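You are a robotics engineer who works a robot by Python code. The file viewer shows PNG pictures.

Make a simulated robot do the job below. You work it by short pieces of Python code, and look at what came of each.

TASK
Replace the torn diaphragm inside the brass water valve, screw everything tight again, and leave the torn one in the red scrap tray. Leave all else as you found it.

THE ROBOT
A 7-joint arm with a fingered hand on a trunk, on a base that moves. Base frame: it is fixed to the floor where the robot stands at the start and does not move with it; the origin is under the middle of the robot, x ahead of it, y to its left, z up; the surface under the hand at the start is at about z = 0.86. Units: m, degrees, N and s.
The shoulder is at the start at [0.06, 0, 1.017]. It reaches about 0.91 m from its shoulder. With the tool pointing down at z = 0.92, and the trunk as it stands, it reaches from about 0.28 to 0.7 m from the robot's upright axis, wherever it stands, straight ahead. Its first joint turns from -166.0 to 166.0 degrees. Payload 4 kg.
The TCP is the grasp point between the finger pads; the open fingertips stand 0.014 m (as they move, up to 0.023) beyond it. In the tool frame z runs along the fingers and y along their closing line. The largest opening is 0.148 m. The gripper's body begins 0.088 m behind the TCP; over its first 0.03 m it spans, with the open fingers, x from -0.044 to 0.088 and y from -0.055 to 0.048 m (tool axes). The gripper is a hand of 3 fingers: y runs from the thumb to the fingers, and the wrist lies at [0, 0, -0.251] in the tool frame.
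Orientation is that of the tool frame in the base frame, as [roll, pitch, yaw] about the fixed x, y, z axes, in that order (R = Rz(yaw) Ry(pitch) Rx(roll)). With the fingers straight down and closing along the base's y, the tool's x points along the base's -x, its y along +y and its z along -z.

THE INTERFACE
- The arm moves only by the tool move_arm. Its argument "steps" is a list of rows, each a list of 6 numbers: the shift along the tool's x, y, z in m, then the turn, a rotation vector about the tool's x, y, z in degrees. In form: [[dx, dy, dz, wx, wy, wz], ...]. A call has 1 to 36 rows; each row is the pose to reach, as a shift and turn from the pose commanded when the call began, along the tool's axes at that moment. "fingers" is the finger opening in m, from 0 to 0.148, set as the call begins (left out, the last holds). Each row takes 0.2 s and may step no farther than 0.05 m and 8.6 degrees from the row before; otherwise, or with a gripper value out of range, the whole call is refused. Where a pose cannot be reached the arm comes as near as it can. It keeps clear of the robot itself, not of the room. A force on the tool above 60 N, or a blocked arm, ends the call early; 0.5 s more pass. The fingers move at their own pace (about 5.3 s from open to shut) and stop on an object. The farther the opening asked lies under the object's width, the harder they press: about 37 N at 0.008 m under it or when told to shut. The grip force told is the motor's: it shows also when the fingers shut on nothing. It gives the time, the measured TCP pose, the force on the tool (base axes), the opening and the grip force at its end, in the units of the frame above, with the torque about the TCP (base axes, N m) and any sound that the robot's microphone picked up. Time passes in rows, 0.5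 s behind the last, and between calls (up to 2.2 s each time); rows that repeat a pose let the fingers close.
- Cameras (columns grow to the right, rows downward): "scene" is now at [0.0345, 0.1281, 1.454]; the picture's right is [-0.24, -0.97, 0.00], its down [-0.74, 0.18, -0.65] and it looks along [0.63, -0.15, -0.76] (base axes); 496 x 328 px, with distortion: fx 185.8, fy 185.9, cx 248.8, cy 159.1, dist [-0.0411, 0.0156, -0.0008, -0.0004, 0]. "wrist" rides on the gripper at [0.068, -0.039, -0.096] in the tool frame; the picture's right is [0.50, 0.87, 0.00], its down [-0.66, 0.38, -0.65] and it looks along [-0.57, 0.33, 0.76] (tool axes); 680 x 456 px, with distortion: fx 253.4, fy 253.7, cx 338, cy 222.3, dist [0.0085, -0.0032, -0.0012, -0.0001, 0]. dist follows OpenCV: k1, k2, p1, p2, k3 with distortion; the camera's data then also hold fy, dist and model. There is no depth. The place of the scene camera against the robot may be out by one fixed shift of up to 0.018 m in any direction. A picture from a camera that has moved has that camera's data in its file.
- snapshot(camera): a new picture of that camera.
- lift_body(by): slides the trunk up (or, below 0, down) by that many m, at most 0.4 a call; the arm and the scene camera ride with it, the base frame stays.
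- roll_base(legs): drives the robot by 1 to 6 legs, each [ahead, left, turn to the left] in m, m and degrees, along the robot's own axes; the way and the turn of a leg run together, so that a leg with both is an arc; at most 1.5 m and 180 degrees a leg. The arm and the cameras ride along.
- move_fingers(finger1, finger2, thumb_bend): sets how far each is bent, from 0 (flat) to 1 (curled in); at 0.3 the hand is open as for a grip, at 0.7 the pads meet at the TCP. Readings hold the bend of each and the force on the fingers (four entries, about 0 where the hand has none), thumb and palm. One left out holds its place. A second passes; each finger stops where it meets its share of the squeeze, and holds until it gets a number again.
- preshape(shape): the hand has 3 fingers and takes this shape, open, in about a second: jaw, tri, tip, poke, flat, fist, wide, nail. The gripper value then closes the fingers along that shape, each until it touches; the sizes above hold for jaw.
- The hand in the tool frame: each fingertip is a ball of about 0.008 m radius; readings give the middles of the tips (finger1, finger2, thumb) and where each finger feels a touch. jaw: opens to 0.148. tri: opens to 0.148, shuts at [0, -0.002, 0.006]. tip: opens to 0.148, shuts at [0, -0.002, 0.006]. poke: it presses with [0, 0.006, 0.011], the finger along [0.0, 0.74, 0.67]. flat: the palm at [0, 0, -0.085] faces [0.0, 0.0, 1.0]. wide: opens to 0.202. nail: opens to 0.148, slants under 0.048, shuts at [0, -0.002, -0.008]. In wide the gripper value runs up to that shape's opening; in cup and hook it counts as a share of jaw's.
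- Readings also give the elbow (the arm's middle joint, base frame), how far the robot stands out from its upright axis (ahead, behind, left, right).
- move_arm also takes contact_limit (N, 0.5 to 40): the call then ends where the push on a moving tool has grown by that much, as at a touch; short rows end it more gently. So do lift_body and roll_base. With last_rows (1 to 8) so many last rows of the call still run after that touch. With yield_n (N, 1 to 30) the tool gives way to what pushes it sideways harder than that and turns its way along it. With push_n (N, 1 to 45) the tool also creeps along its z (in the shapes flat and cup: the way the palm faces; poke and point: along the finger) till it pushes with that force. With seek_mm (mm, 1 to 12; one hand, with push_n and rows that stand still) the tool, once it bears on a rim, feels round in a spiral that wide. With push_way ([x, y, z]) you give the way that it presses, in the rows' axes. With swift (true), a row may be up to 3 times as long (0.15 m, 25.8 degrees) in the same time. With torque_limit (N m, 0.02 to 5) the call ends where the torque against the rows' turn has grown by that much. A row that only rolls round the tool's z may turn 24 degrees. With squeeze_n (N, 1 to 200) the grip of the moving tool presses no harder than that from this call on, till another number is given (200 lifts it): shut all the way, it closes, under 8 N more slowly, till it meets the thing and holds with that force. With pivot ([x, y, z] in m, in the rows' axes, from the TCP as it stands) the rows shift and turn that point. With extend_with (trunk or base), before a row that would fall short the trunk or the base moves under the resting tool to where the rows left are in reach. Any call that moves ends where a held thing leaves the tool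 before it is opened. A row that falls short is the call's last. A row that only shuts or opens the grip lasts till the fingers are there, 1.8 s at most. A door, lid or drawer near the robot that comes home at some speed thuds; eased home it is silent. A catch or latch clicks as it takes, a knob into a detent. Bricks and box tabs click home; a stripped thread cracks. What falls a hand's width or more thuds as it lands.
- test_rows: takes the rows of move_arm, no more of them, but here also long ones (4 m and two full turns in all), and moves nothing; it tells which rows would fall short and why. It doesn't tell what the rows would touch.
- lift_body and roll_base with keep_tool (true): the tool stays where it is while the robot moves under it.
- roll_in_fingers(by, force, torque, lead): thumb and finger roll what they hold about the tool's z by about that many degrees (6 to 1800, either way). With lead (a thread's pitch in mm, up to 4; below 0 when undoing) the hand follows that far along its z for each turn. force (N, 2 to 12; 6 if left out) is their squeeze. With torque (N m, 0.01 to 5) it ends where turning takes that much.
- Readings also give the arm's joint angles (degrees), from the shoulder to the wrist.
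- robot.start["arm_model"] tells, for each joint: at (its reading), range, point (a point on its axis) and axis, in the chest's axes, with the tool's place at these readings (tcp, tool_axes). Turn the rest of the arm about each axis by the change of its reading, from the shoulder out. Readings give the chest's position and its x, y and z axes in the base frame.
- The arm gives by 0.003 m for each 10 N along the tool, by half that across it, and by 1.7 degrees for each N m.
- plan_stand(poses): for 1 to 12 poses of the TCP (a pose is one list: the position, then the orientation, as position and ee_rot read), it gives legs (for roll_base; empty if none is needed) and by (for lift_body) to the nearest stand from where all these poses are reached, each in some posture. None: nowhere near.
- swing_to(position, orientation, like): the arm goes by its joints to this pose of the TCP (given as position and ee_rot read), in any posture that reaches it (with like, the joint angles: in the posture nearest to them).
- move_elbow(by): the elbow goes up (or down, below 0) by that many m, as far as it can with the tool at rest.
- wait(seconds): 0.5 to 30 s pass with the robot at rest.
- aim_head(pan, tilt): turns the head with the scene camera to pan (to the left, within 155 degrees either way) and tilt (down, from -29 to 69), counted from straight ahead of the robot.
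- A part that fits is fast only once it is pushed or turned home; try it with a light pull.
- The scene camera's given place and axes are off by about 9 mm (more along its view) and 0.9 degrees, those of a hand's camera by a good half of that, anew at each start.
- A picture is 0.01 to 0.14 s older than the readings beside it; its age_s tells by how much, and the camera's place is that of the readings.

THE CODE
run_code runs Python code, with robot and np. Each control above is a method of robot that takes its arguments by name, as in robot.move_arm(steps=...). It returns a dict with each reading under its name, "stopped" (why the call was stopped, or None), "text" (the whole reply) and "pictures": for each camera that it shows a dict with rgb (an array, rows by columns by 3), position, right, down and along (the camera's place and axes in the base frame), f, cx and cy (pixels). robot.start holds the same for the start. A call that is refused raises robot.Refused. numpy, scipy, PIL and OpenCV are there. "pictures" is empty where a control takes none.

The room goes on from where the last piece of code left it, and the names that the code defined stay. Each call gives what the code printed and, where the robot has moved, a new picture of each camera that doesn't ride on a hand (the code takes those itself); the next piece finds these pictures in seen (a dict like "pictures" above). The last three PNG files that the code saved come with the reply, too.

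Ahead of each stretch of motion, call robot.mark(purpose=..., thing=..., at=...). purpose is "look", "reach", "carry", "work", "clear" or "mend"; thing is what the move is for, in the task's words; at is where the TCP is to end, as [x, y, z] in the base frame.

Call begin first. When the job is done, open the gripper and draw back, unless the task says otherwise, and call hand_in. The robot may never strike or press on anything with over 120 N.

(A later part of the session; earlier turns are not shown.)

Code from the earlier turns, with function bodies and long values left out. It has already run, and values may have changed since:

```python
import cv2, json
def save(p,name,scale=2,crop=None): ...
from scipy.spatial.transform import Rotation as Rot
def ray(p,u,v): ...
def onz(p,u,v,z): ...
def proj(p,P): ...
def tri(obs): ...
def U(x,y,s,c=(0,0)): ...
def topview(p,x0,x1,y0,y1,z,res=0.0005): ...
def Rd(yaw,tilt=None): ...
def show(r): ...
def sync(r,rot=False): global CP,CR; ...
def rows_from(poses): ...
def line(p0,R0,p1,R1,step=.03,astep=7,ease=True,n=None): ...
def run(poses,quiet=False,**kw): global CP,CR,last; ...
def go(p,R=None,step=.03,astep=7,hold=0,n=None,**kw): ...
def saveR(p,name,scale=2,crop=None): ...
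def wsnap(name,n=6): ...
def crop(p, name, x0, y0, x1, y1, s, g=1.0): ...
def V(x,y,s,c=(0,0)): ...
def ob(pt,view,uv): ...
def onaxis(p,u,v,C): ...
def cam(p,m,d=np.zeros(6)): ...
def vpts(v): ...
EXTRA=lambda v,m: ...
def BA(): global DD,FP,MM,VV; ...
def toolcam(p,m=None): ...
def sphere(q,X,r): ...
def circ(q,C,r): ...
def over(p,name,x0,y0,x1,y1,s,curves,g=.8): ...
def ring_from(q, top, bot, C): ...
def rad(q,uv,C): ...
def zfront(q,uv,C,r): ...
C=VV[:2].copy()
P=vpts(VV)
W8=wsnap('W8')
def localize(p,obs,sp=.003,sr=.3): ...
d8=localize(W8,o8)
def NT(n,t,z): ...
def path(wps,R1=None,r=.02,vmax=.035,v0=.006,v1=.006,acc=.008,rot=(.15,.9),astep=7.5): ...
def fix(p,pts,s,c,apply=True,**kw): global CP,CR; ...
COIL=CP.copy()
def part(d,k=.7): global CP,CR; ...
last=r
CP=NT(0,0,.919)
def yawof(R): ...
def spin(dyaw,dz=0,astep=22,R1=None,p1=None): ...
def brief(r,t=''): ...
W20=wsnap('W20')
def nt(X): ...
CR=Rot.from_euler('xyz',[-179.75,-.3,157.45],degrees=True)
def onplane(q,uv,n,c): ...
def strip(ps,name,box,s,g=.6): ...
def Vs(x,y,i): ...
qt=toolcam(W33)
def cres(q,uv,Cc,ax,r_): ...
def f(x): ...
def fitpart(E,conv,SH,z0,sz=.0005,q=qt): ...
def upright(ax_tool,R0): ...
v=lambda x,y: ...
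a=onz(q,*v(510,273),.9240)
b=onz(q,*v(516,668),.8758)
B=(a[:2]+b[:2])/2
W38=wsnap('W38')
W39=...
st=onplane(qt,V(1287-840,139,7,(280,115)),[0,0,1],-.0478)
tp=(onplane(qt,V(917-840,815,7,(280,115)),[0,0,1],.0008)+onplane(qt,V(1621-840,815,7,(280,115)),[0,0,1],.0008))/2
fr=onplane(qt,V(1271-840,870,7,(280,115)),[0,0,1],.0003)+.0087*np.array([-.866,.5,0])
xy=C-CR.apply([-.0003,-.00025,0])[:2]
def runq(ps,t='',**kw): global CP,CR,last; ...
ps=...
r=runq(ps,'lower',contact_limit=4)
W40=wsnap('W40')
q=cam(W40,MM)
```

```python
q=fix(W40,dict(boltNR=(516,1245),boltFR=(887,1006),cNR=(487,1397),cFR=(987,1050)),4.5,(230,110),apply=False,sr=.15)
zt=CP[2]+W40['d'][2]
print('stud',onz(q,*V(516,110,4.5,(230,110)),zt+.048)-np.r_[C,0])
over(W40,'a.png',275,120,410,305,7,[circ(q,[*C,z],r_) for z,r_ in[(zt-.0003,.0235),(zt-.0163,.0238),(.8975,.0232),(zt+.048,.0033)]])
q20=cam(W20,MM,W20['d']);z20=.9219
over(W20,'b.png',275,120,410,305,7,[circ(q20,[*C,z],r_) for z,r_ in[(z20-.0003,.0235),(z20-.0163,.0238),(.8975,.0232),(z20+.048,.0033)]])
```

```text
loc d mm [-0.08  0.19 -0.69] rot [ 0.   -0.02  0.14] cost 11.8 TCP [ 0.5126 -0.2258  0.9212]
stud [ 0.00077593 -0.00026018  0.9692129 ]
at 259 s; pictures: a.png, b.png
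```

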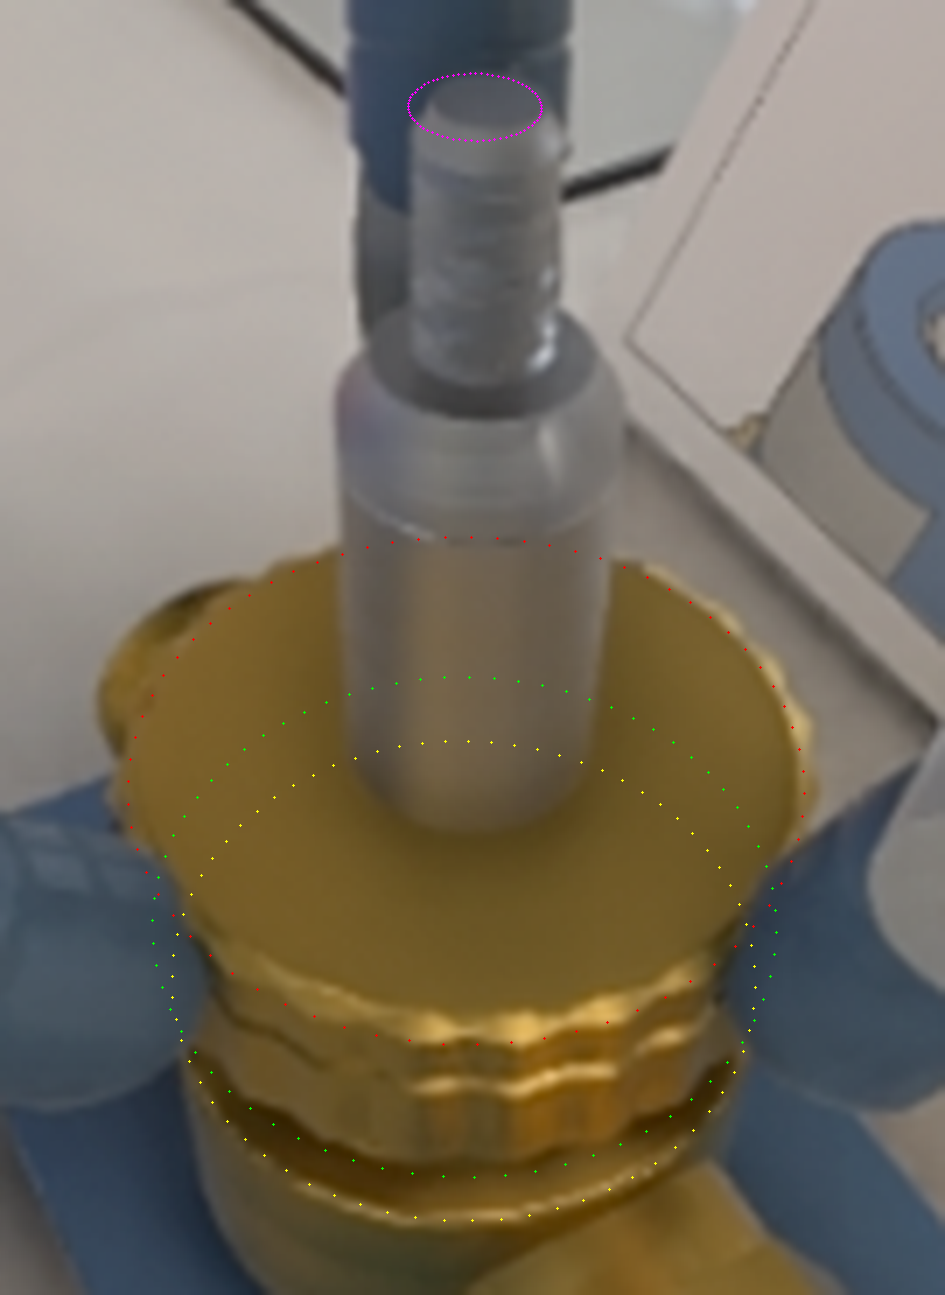

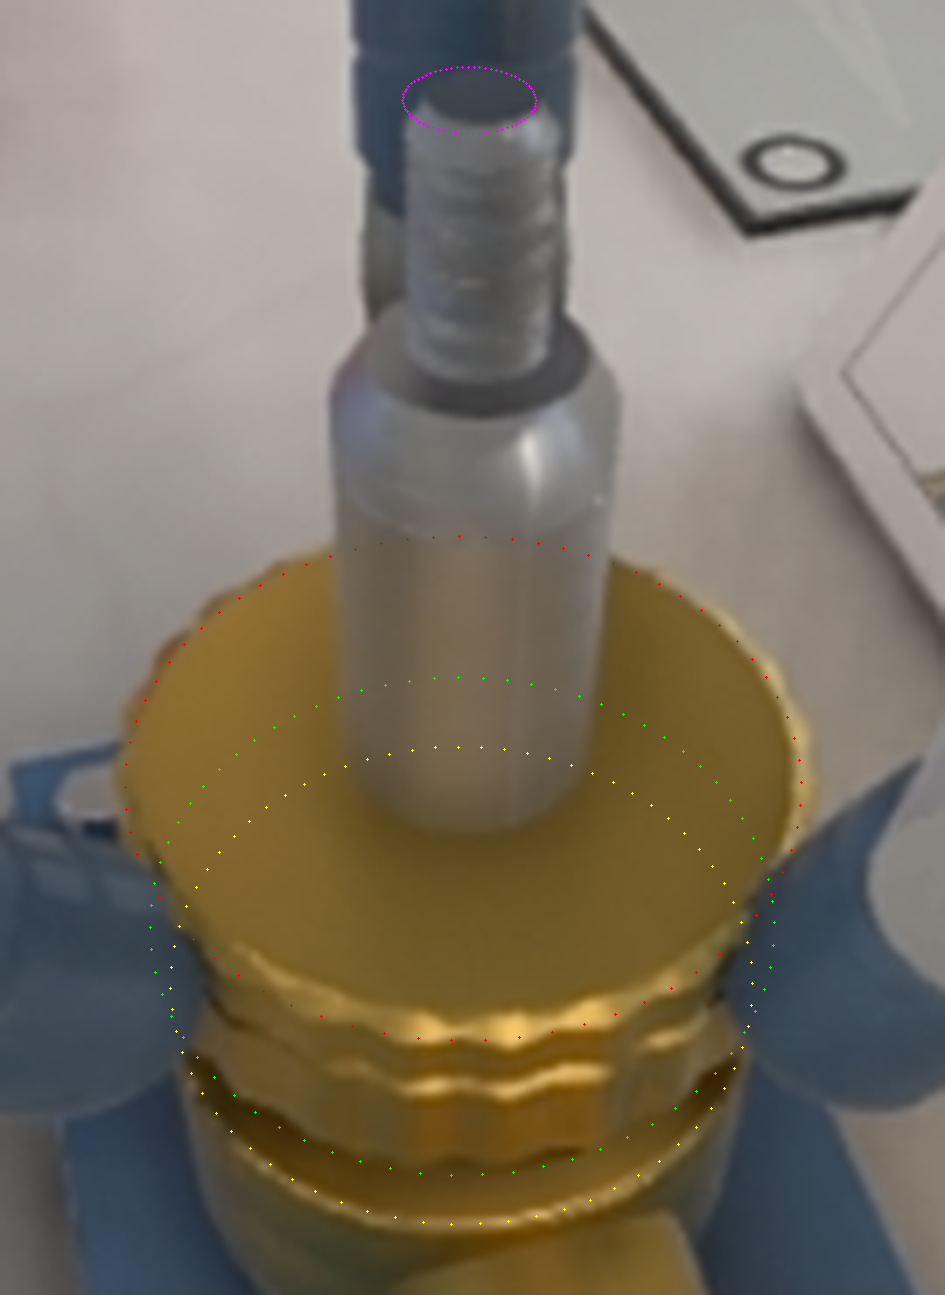

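```python
part(W40['d'],1)
robot.mark(purpose='work',thing='brass bonnet',at=NT(0,0,.914).tolist())
ps=[(CP.copy(),CR)]*2+spin(15,astep=5)
ps+=[ps[-1]]*2
r=runq(ps,'press',push_n=5)
CP[2]=r['position'][2]-.001
W41=wsnap('W41');q=cam(W41,MM)
over(W41,'b.png',230,110,470,430,4.5,[proj(q,X) for X in P.values()])
```

```text
press None 261.3 [0.5125, -0.2261, 0.9179] [180.0, 0.1, -159.1] F [-1.4, -1.5, 4.5] [-1.53, -1.99, 3.24] M [0.02, -0.05, -0.6] w 0.0461 11.9 j7 -154.9 {}
at 261 s; pictures: scene, b.png
```

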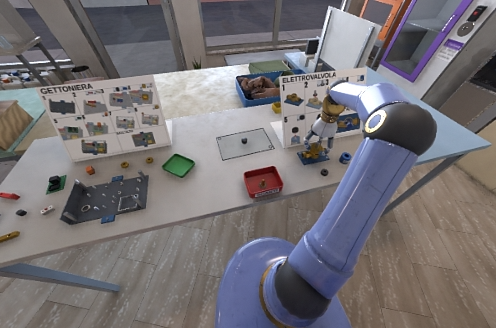

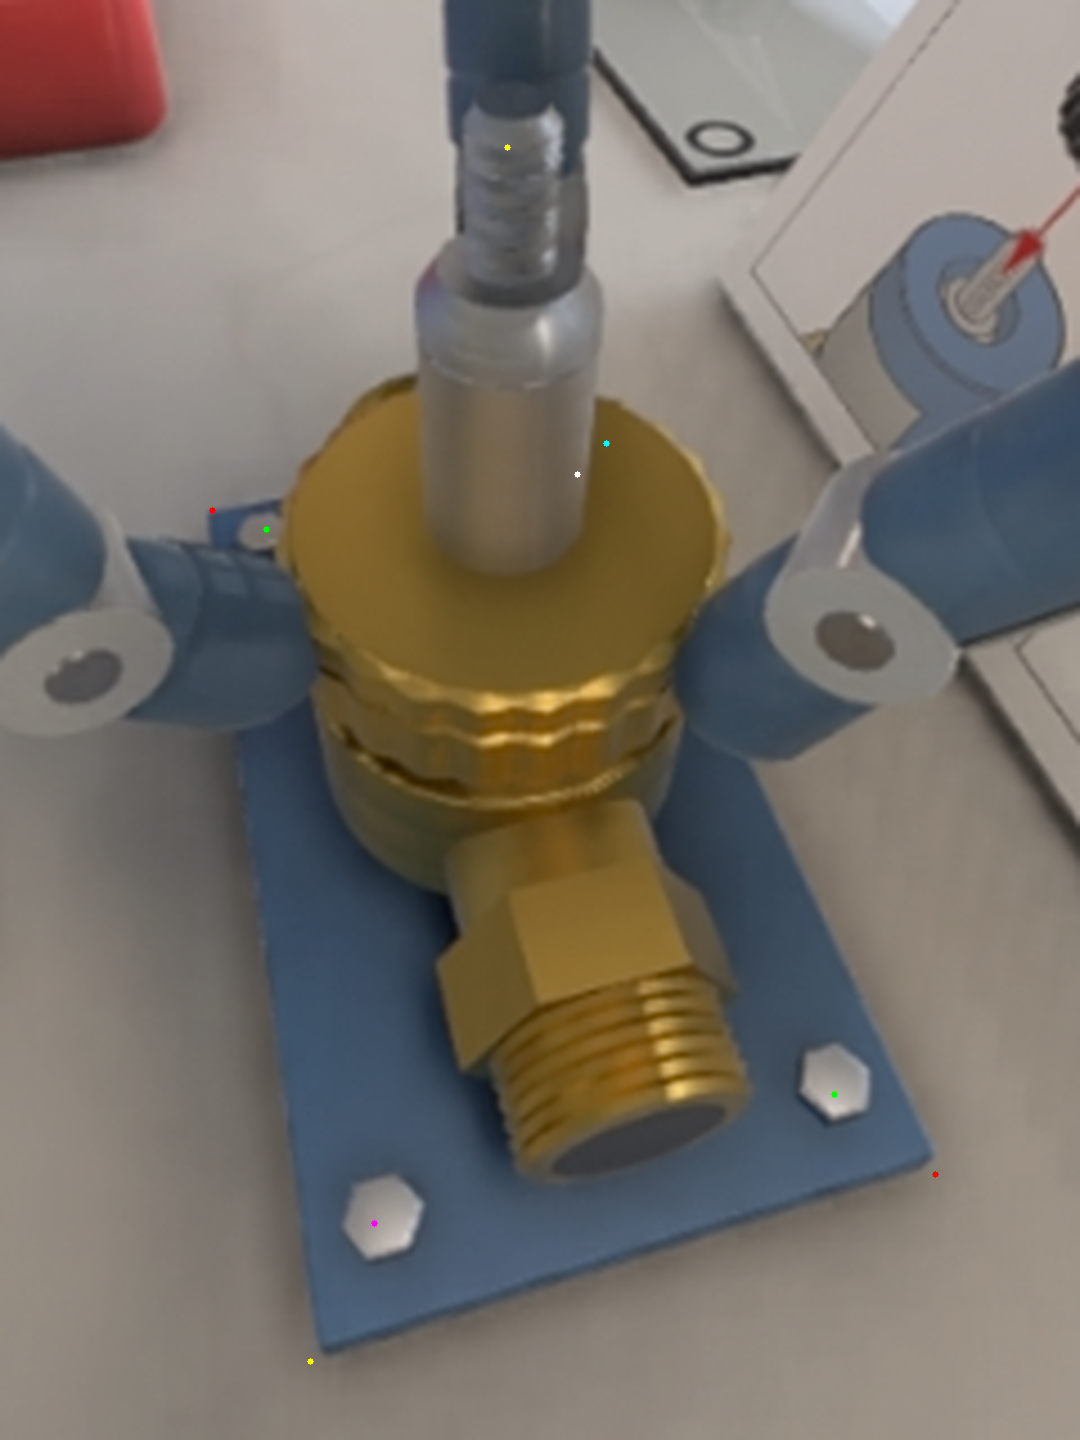

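```python
q=fix(W41,dict(boltNR=(384,1217),boltFR=(836,1081),cNR=(320,1353),cFR=(936,1157),cNL=(206,512)),4.5,(230,110),apply=False,sr=.6)
print('stud',onaxis(q,*V(513,100,4.5,(230,110)),C))
CP[2]=.9160
ps=spin(-180,-.0003,astep=15)
ps=[(p+np.array([-.0002,-.0002,0]),R) for p,R in ps]
r=runq(ps,'turn',torque_limit=1.0)
W42=wsnap('W42');q=cam(W42,MM)
over(W42,'b.png',220,110,460,430,4.5,[proj(q,X) for X in P.values()])
```

```text
loc d mm [-0.58 -0.82  0.46] rot [ 0.01 -0.09  0.97] cost 8.8 TCP [ 0.512  -0.2266  0.9174]
stud [ 0.5133 -0.2265  0.9659]
turn None 264.3 [0.5135, -0.2257, 0.9171] [179.9, -0.3, 22.2] F [1.3, -2.5, 3.4] None M [-0.05, -0.02, 0.04] w 0.0453 12.0 j7 6.2 {}
at 264 s; pictures: scene, b.png
```

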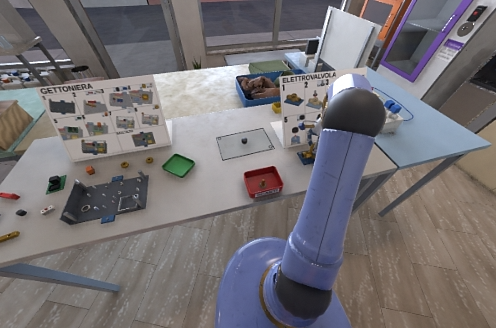

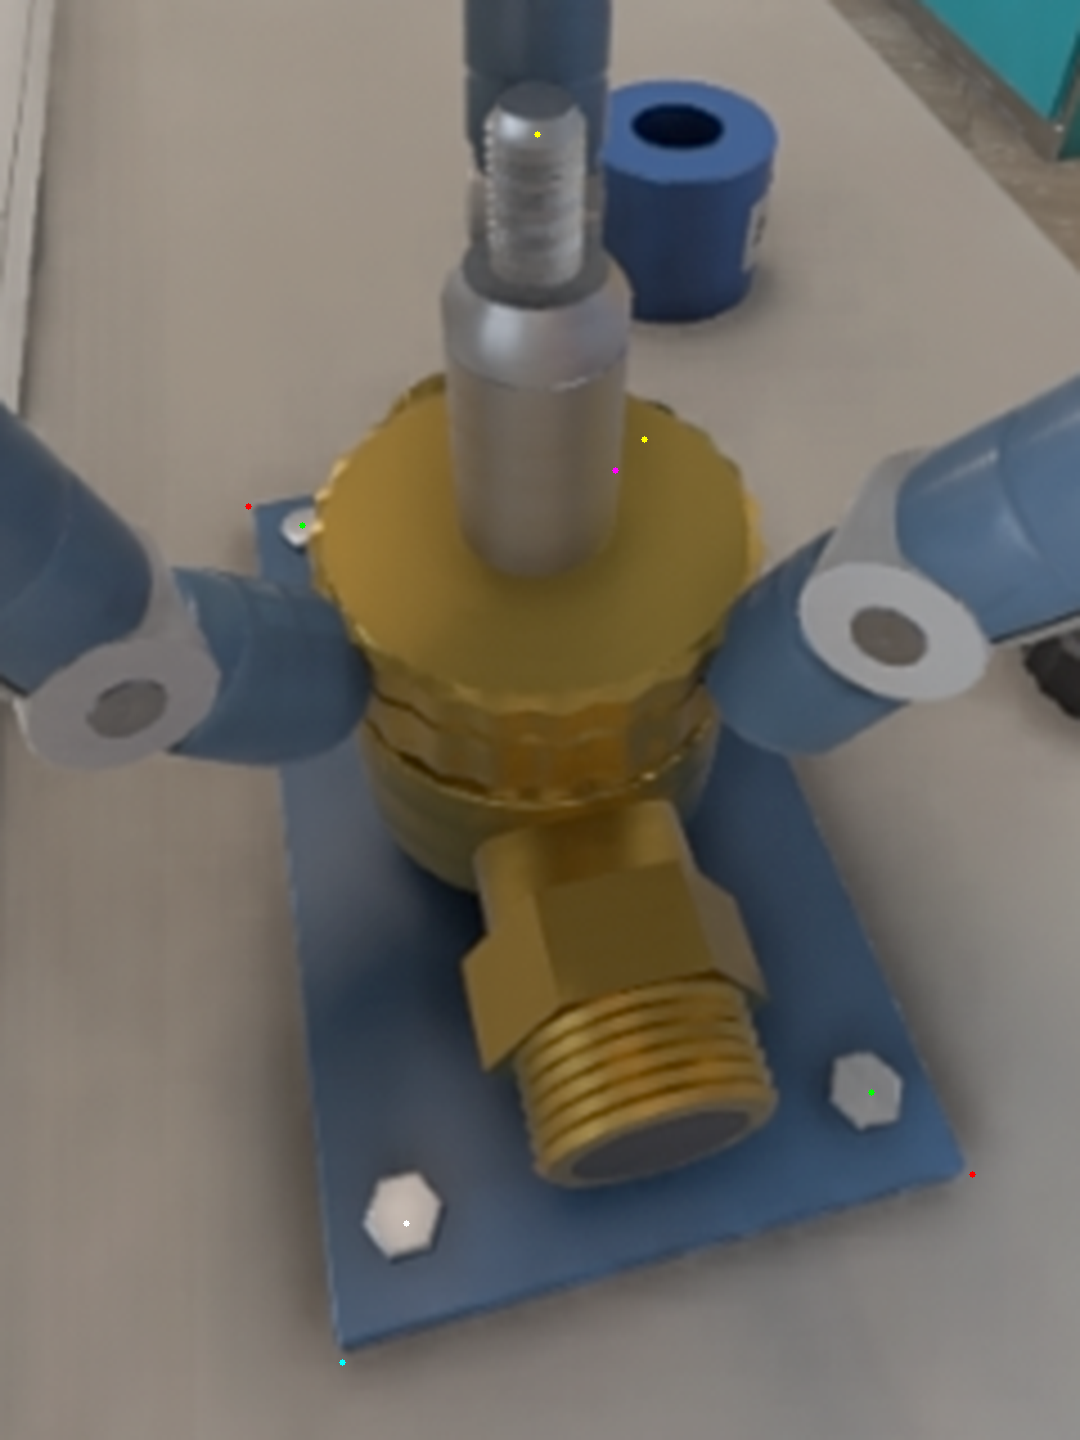

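```python
q=fix(W42,dict(boltFL=(402,1215),boltNL=(866,1090),cFL=(340,1351),cNL=(967,1166),cFR=(248,507)),4.5,(220,110),apply=False,sr=.3)
print('stud',onaxis(q,*V(536,102,4.5,(220,110)),C))
def stroke(opening,sq,lim,zgrip=None,ang=180,pitch=1.3,hi=200,astep=15,xy=None):
    xy=CP[:2] if xy is None else xy
    z=CP[2] if zgrip is None else zgrip
    r=runq([(CP.copy(),CR)]*2+spin((hi-yawof(CR))%360,R1=Rd(hi),p1=[*xy,z]),'back',fingers=opening)
    if r['stopped']: return r
    r=runq([(CP.copy(),CR)],'grip',fingers=0,squeeze_n=sq)
    return runq(spin(-ang,-pitch*ang/360e3,astep=astep),'turn',torque_limit=lim)
xyB=CP[:2]+[.0001,-.0003]
r=stroke(.06,12,.3,zgrip=.9158,xy=xyB)
for i in range(2):
    if r['stopped']: break
    r=stroke(.06,12,.3)
W43=wsnap('W43');q=cam(W43,MM)
over(W43,'b.png',220,110,460,430,4.5,[proj(q,X) for X in P.values()])
```

```text
loc d mm [0.25 0.98 0.73] rot [-0.18 -0.05 -0.11] cost 16.4 TCP [ 0.5126 -0.225   0.9164]
stud [ 0.5126 -0.2259  0.9649]
back None 268.4 [0.5126, -0.2261, 0.9177] [179.9, 0.0, -159.8] F [0.6, 0.7, -0.1] None M [-0.03, -0.04, 0.02] w 0.0605 0.1 j7 -155.3 {}
grip None 269.8 [0.5133, -0.2266, 0.9174] [179.9, -0.1, -160.1] F [-0.1, -0.5, -0.5] [-0.06, -0.18, 0.05] M [0.01, -0.01, 0.01] w 0.0465 12.3 j7 -155.0 {}
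turn None 272.7 [0.5137, -0.2263, 0.9153] [179.8, -0.2, 20.2] F [3.1, -1.4, 0.2] None M [0.0, 0.06, 0.07] w 0.0464 11.6 j7 7.4 {}
back None 276.3 [0.513, -0.2264, 0.9148] [179.9, -0.2, -159.6] F [0.0, -0.2, -0.1] None M [-0.01, 0.0, 0.01] w 0.0609 0.1 j7 -155.1 {}
grip None 278.0 [0.513, -0.2263, 0.9146] [179.8, -0.2, -159.9] F [-1.6, -0.3, -0.5] [-0.06, -0.07, 0.11] M [-0.03, 0.02, 0.0] w 0.0452 11.8 j7 -154.8 {}
turn None 281.0 [0.5144, -0.2256, 0.9151] [179.9, -0.3, 19.8] F [3.2, -1.1, 0.3] None M [0.0, -0.06, 0.03] w 0.0447 11.8 j7 7.6 {}
back None 284.6 [0.5148, -0.2261, 0.9151] [179.9, -0.1, -159.5] F [0.1, 0.1, -0.6] None M [0.03, 0.0, 0.0] w 0.0604 0.0 j7 -154.9 {}
grip None 286.1 [0.5147, -0.227, 0.9137] [179.9, -0.1, -159.9] F [-0.7, 0.7, 0.5] [0.01, 0.02, 0.04] M [-0.01, 0.04, -0.03] w 0.0458 12.3 j7 -154.7 {}
turn None 289.1 [0.5152, -0.2259, 0.9138] [179.7, -0.1, 19.9] F [3.0, -1.9, -0.6] None M [-0.07, 0.01, 0.08] w 0.0458 11.6 j7 7.8 {}
at 289 s; pictures: scene, b.png
```

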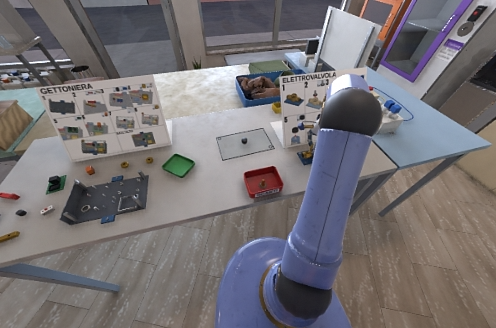

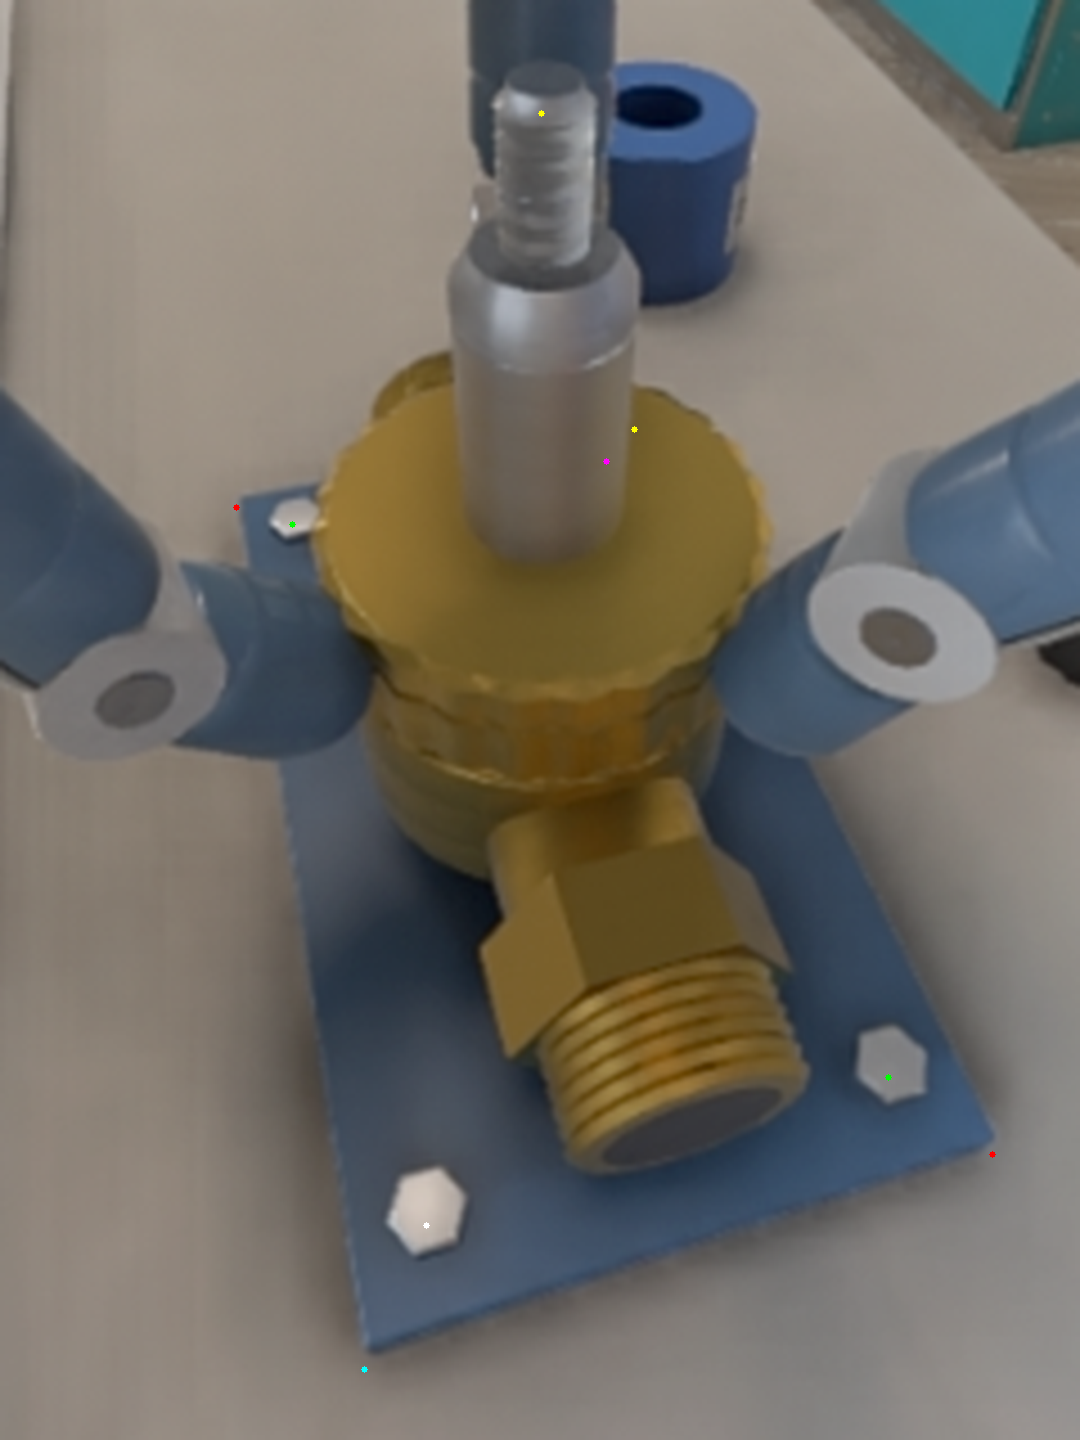

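```python
q=fix(W43,dict(boltFL=(427,1210),boltNL=(892,1063),cFL=(367,1353),cNL=(998,1139),cFR=(237,497)),4.5,(220,110),apply=False,sr=.3)
print('stud',onaxis(q,*V(546,79,4.5,(220,110)),C))
for i in range(3):
    r=stroke(.06,12,.25,zgrip=.9136,astep=10)
    if r['stopped']: break
if r['stopped']: CR=Rot.from_euler('z',r['ee_rot'][2]-yawof(CR),degrees=True)*CR
W44=wsnap('W44');q=cam(W44,MM)
over(W44,'b.png',220,110,460,430,4.5,[proj(q,X) for X in P.values()])
```

```text
loc d mm [ 0.89  0.78 -1.62] rot [-0.23 -0.03 -0.02] cost 5.0 TCP [ 0.5133 -0.2255  0.9122]
stud [ 0.5127 -0.2259  0.9625]
back None 292.8 [0.5128, -0.2247, 0.9144] [-179.9, 0.0, -159.6] F [-0.4, -0.6, -0.7] None M [-0.02, 0.04, -0.01] w 0.0585 0.0 j7 -154.8 {}
grip None 294.2 [0.5144, -0.225, 0.9138] [-180.0, 0.0, -159.9] F [0.1, -2.1, 0.6] [0.3, -0.72, 0.16] M [-0.07, -0.02, 0.02] w 0.0435 11.9 j7 -154.5 {}
turn None 298.4 [0.5146, -0.2257, 0.9128] [-179.8, -0.1, 20.2] F [1.6, -0.9, 0.4] None M [-0.02, 0.03, 0.01] w 0.0432 12.1 j7 7.7 {}
back None 302.0 [0.5133, -0.226, 0.9131] [179.9, -0.2, -159.5] F [-0.5, -0.2, -0.3] None M [0.04, -0.01, 0.0] w 0.0588 0.0 j7 -154.7 {}
grip None 303.2 [0.5147, -0.227, 0.913] [-179.9, -0.2, -159.7] F [0.6, -2.4, 0.4] [-0.15, -0.87, -0.04] M [-0.02, -0.01, -0.01] w 0.0434 12.1 j7 -154.4 {}
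turn None 307.4 [0.516, -0.2262, 0.9125] [180.0, -0.3, 20.4] F [-1.0, -0.2, 1.1] None M [0.02, 0.01, 0.14] w 0.0436 11.9 j7 7.3 {}
back None 311.1 [0.514, -0.2263, 0.9147] [179.9, 0.1, -159.8] F [0.1, 1.3, -0.3] None M [0.0, 0.0, -0.02] w 0.0598 0.0 j7 -154.8 {}
grip None 312.5 [0.5131, -0.2266, 0.9123] [179.9, 0.2, -159.9] F [1.1, -1.4, -0.2] [0.19, -0.97, 0.02] M [0.04, -0.04, -0.01] w 0.0434 12.0 j7 -154.7 {}
turn stopped in row 4: the torque grew by the amount asked; the commanded pose is now the measured one 313.8 [0.5134, -0.2265, 0.9121] [179.9, 0.1, 179.2] F [-0.8, -0.9, 0.2] None M [-0.03, -0.02, 0.15] w 0.0434 12.0 j7 -136.1 {}
at 314 s; pictures: scene, b.png
```

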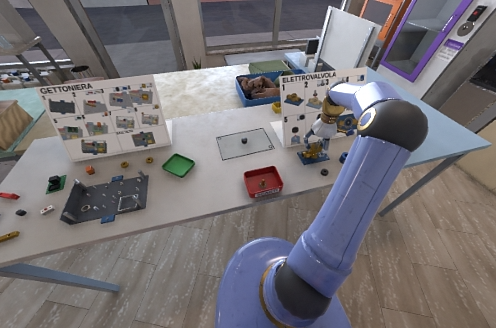

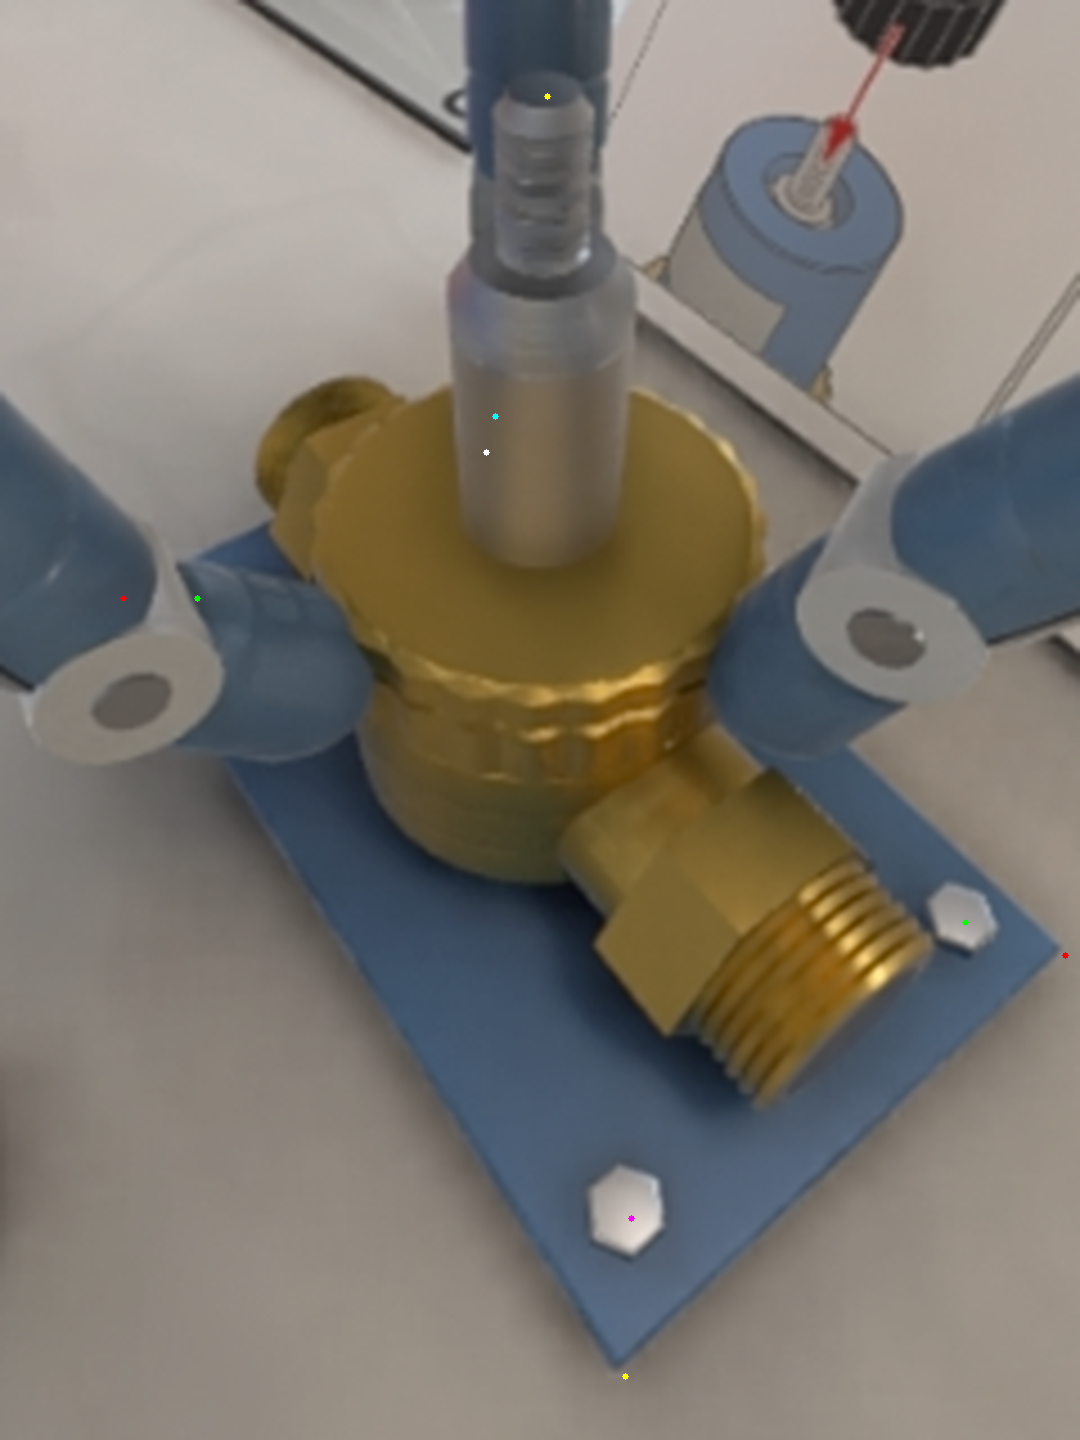

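```python
q=fix(W44,dict(boltNR=(626,1209),boltFR=(963,917),cNR=(616,1370),cFR=(1062,947)),4.5,(220,110),apply=False,sr=.2);part(W44['d'],1)
print('stud',onaxis(q,*V(546,90,4.5,(220,110)),C))
r=runq(spin(-45,0,astep=3),'tighten',torque_limit=.35)
if r['stopped']: CR=Rot.from_euler('z',r['ee_rot'][2]-yawof(CR),degrees=True)*CR
W45=wsnap('W45');print(r['fingertips'],r['finger forces'])
strip([W44,W45],'a.png',(260,115,420,320),5,.7)
```

```text
loc d mm [-0.14 -0.71 -1.3 ] rot [ 0.05 -0.03 -0.14] cost 16.6 TCP [ 0.5123 -0.227   0.9116]
stud [ 0.5132 -0.2265  0.961 ]
tighten stopped in row 4: the torque grew by the amount asked; the commanded pose is now the measured one 315.1 [0.514, -0.2282, 0.9133] [179.8, 0.1, 172.9] F [0.3, 0.9, -1.2] None M [0.01, 0.07, 0.53] w 0.0438 12.3 j7 -130.3 {}
[[0.0269, 0.0126, 0.0059], [-0.0242, 0.0157, 0.0048], [-0.0007, -0.0288, 0.0061]] [13.1, 12.1, 0.0, 0.1, 14.3, 0.0]
at 315 s; pictures: scene, a.png
```

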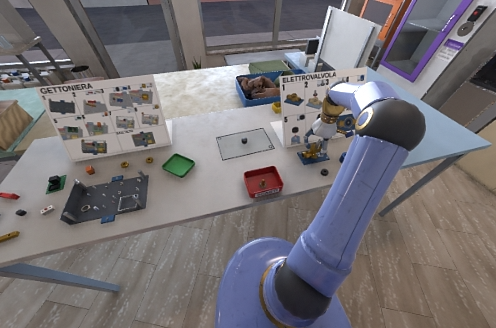

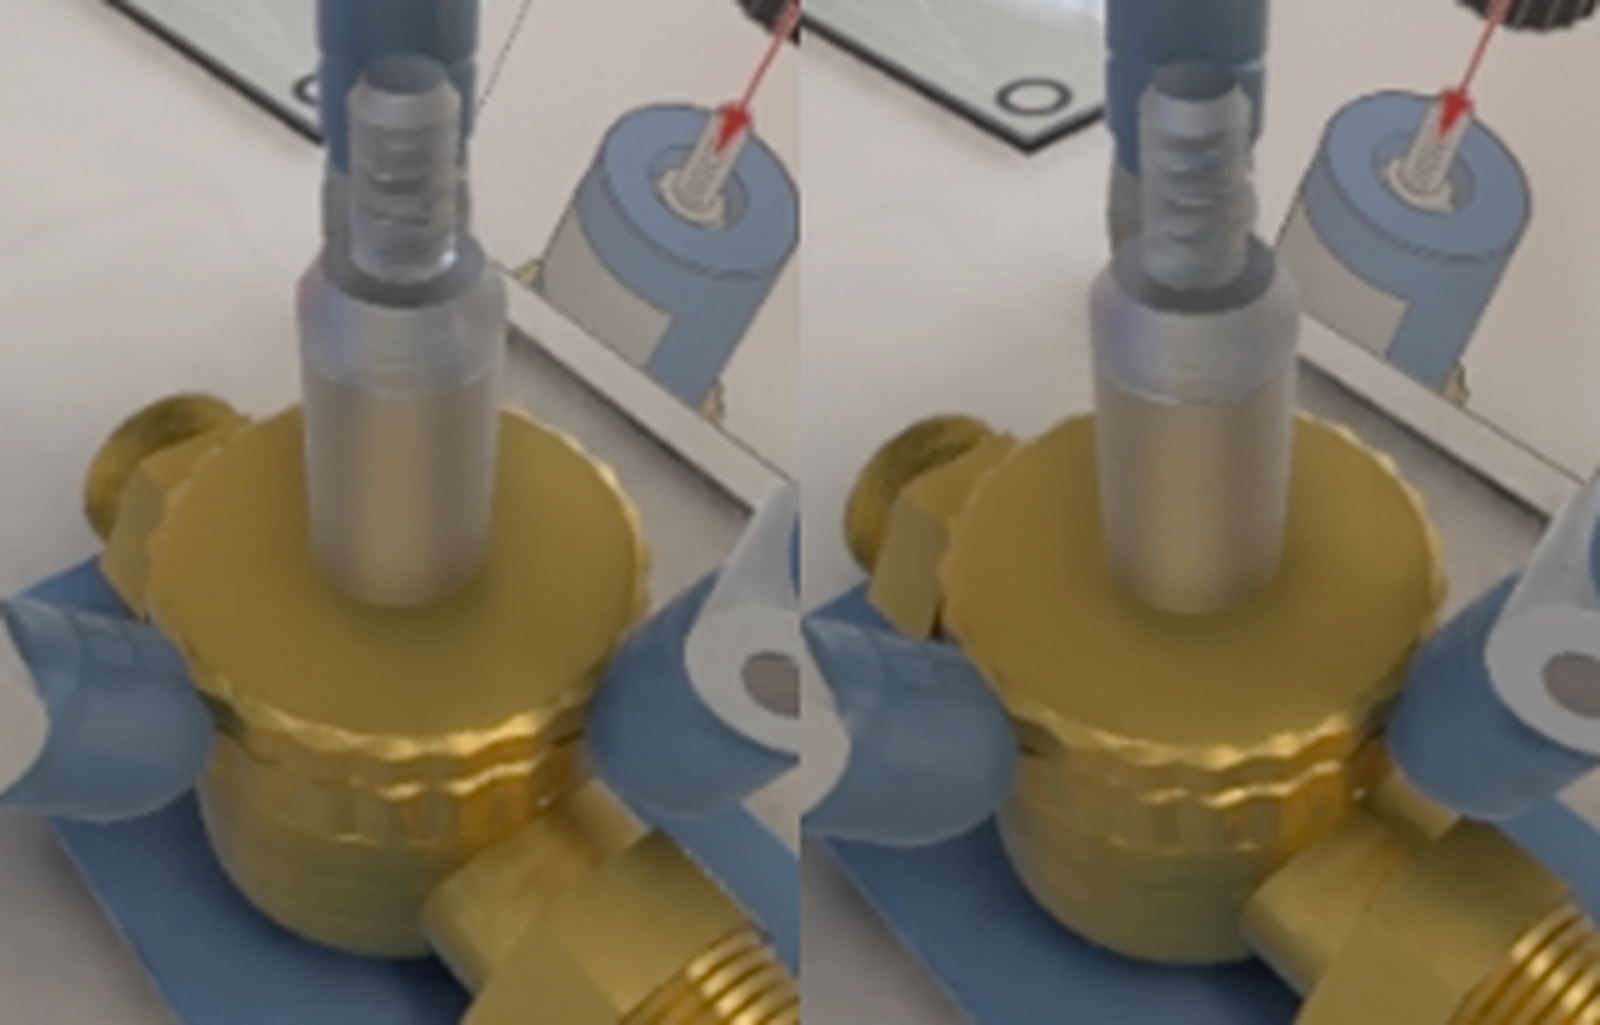

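```python
def knurl(p,q,z,rr,ang0,span=50,Cc=None):
    Cc=C if Cc is None else Cc
    a=np.radians(np.arange(ang0-span,ang0+span,.1));zs=np.arange(z[1],z[0],-.0001)
    A,Z=np.meshgrid(a,zs);X=np.stack([Cc[0]+rr*np.cos(A),Cc[1]+rr*np.sin(A),Z],-1)
    uv=proj(q,X.reshape(-1,3)).reshape(*A.shape,2).astype(np.float32)
    return cv2.remap(p['rgb'],uv[...,0],uv[...,1],cv2.INTER_CUBIC)
q=cam(W45,MM)
over(W45,'b.png',220,110,480,430,4.5,[proj(q,X) for X in P.values()])
ims=[knurl(W44,cam(W44,MM,W44['d']),(.89,.918),.0238,205),knurl(W45,q,(.89,.918),.0238,205),knurl(W8,cam(W8,MM,d8),(.89,.918),.0238,205)]
save(255*(np.concatenate(ims,0)/255.)**.7,'a.png',1.3)
```

```text
at 315 s; pictures: b.png, a.png
```

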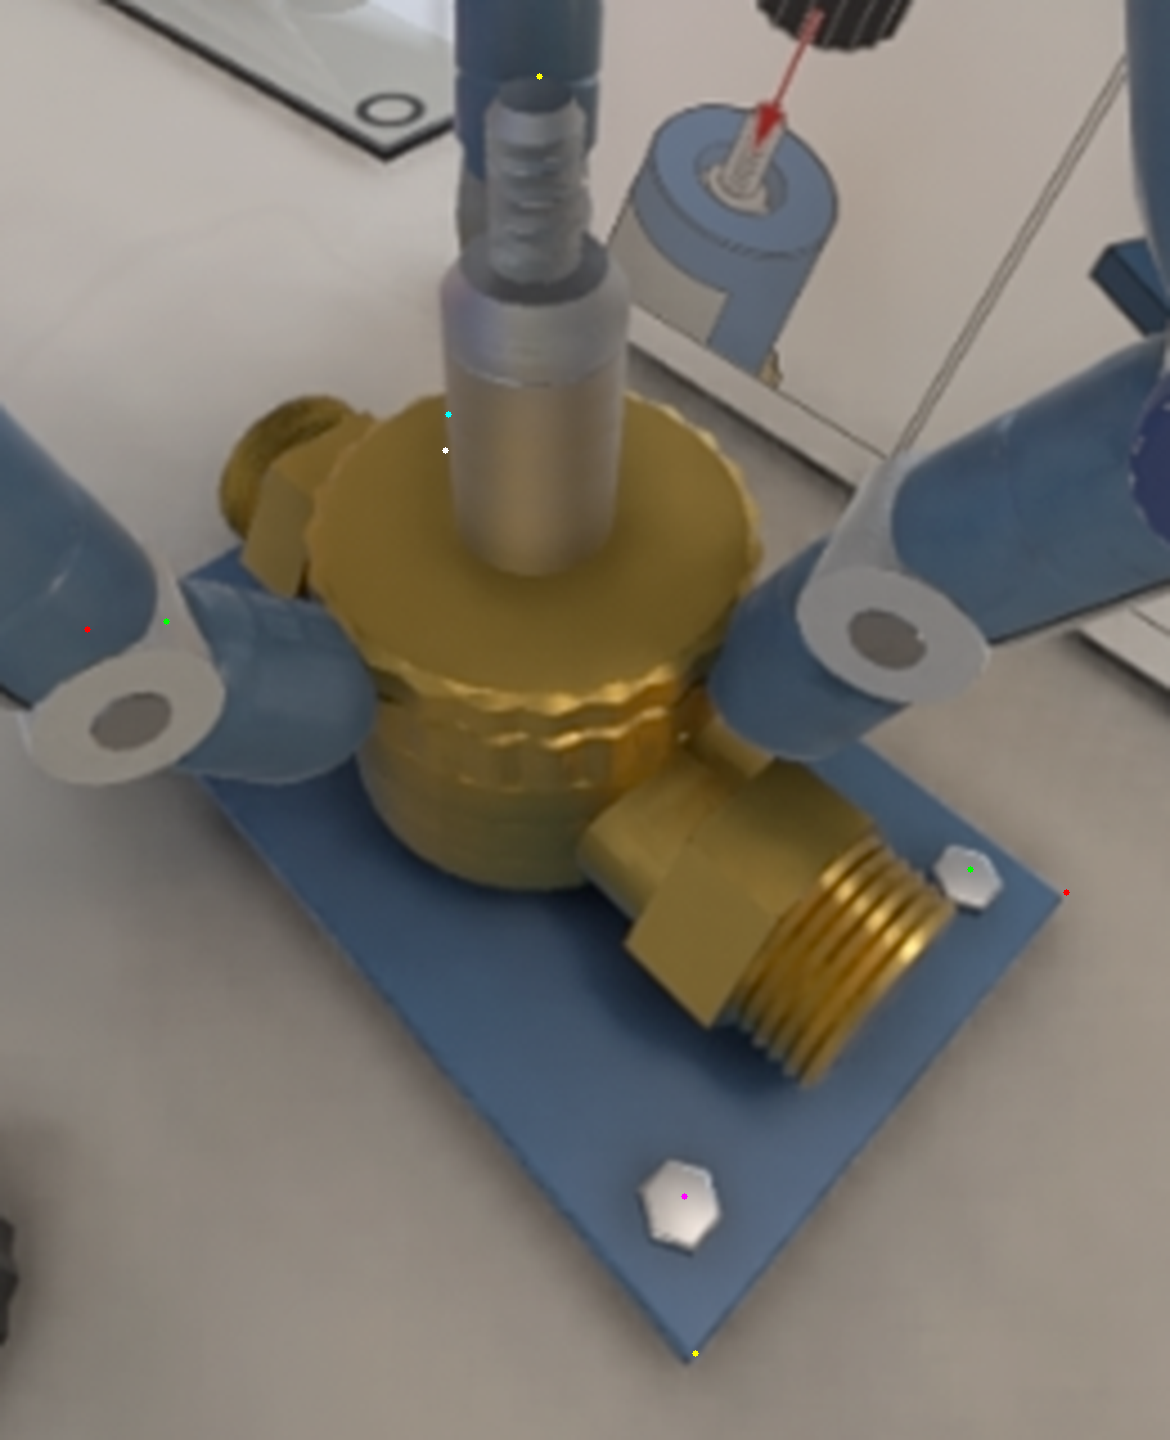

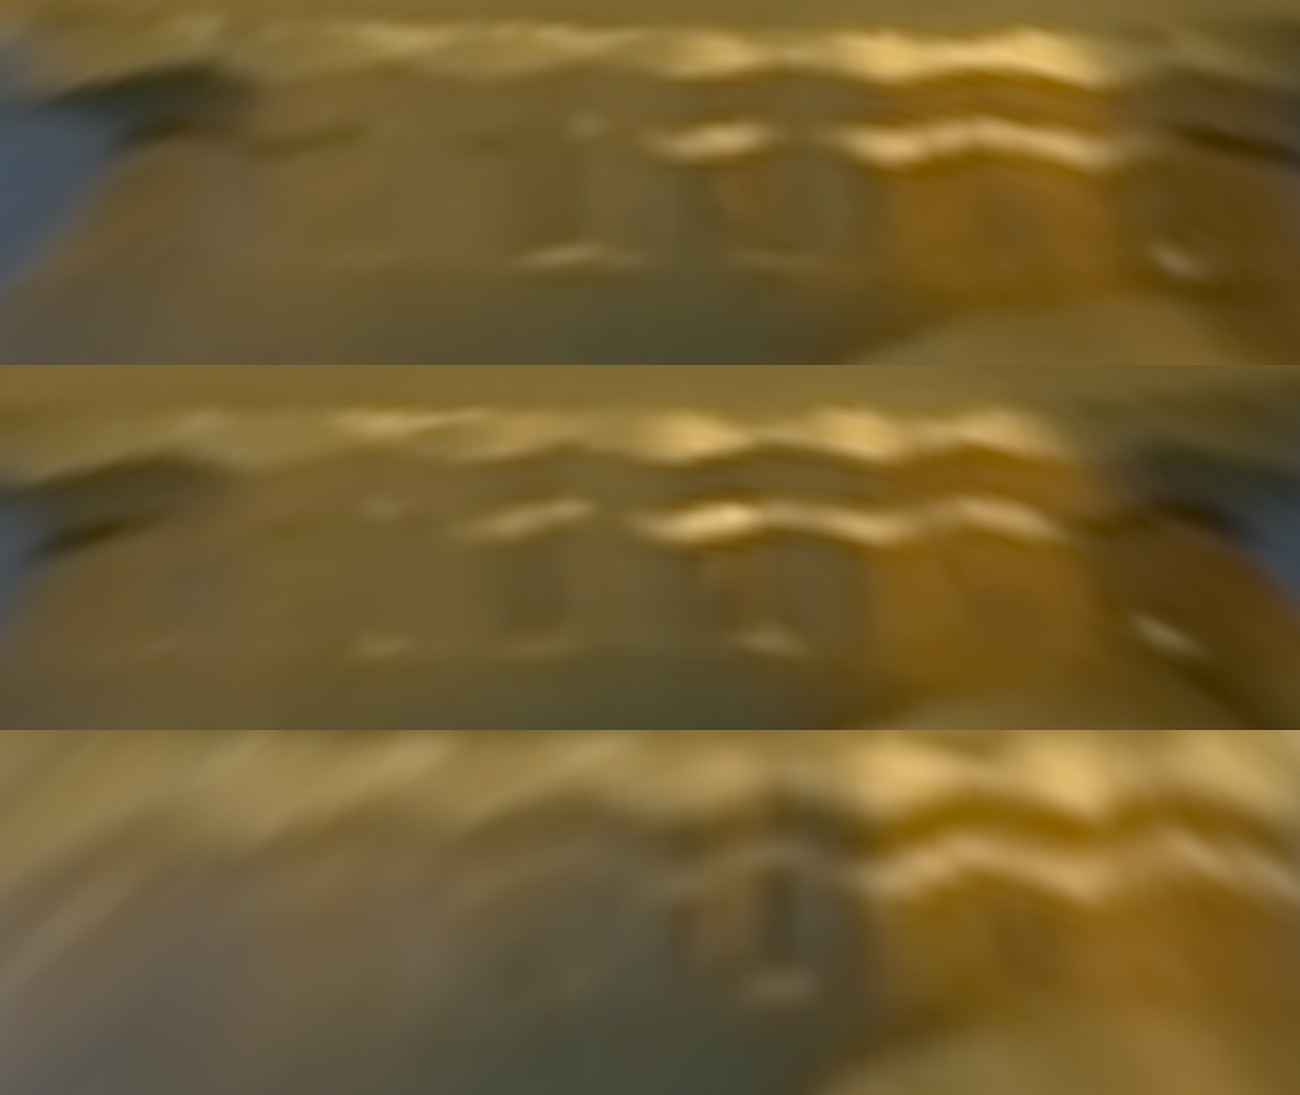

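```python
q=fix(W45,dict(boltNR=(680,1203),boltFR=(969,877),cNR=(688,1366),cFR=(1065,900)),4.5,(220,110),apply=False,sr=.2);part(W45['d'],.7)
q42=cam(W42,MM,W42['d']);K=onz(q42,*V(677,126,4.5,(220,110)),.8945);print(K,COIL)
K=np.array([.4105,-.3105])
robot.mark(purpose='clear',thing='brass bonnet',at=NT(0,0,.99).tolist())
r=runq([(CP+[0,0,dz],CR) for dz in(0,0,.001,.006,.018,.036,.056,.072)],'up',fingers=.062)
robot.mark(purpose='reach',thing='blue coil',at=[*K,.887])
r=runq(path([NT(0,0,1.01),[*K,.99],[*K,.92]],Rd(127),r=[.012,.04],rot=(.05,.8)),'over',fingers=.056)
W46=wsnap('W46');q=cam(W46,MM)
over(W46,'b.png',230,170,450,350,6,[circ(q,[*K,.8945],.0196),circ(q,[*K,.8945],.0092)]+[proj(q,X) for X in P.values()])
```

```text
loc d mm [ 0.9   0.   -0.33] rot [ 0.06 -0.12 -0.22] cost 12.2 TCP [ 0.5132 -0.227   0.9113]
[ 0.41261695 -0.30858391  0.8945    ] [ 0.40876459 -0.31069764  0.8852    ]
up None 318.0 [0.5147, -0.226, 0.9858] [179.8, 0.2, 171.9] F [0.2, 0.3, 0.0] None M [0.01, -0.02, 0.0] w 0.0613 0.1 j7 -131.2 {}
over None 320.6 [0.4103, -0.3088, 0.9212] [-179.8, -0.2, 126.2] F [-0.2, -0.1, 0.0] None M [-0.02, -0.01, -0.02] w 0.056 0.0 j7 -102.5 {}
at 321 s; pictures: scene, b.png
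```

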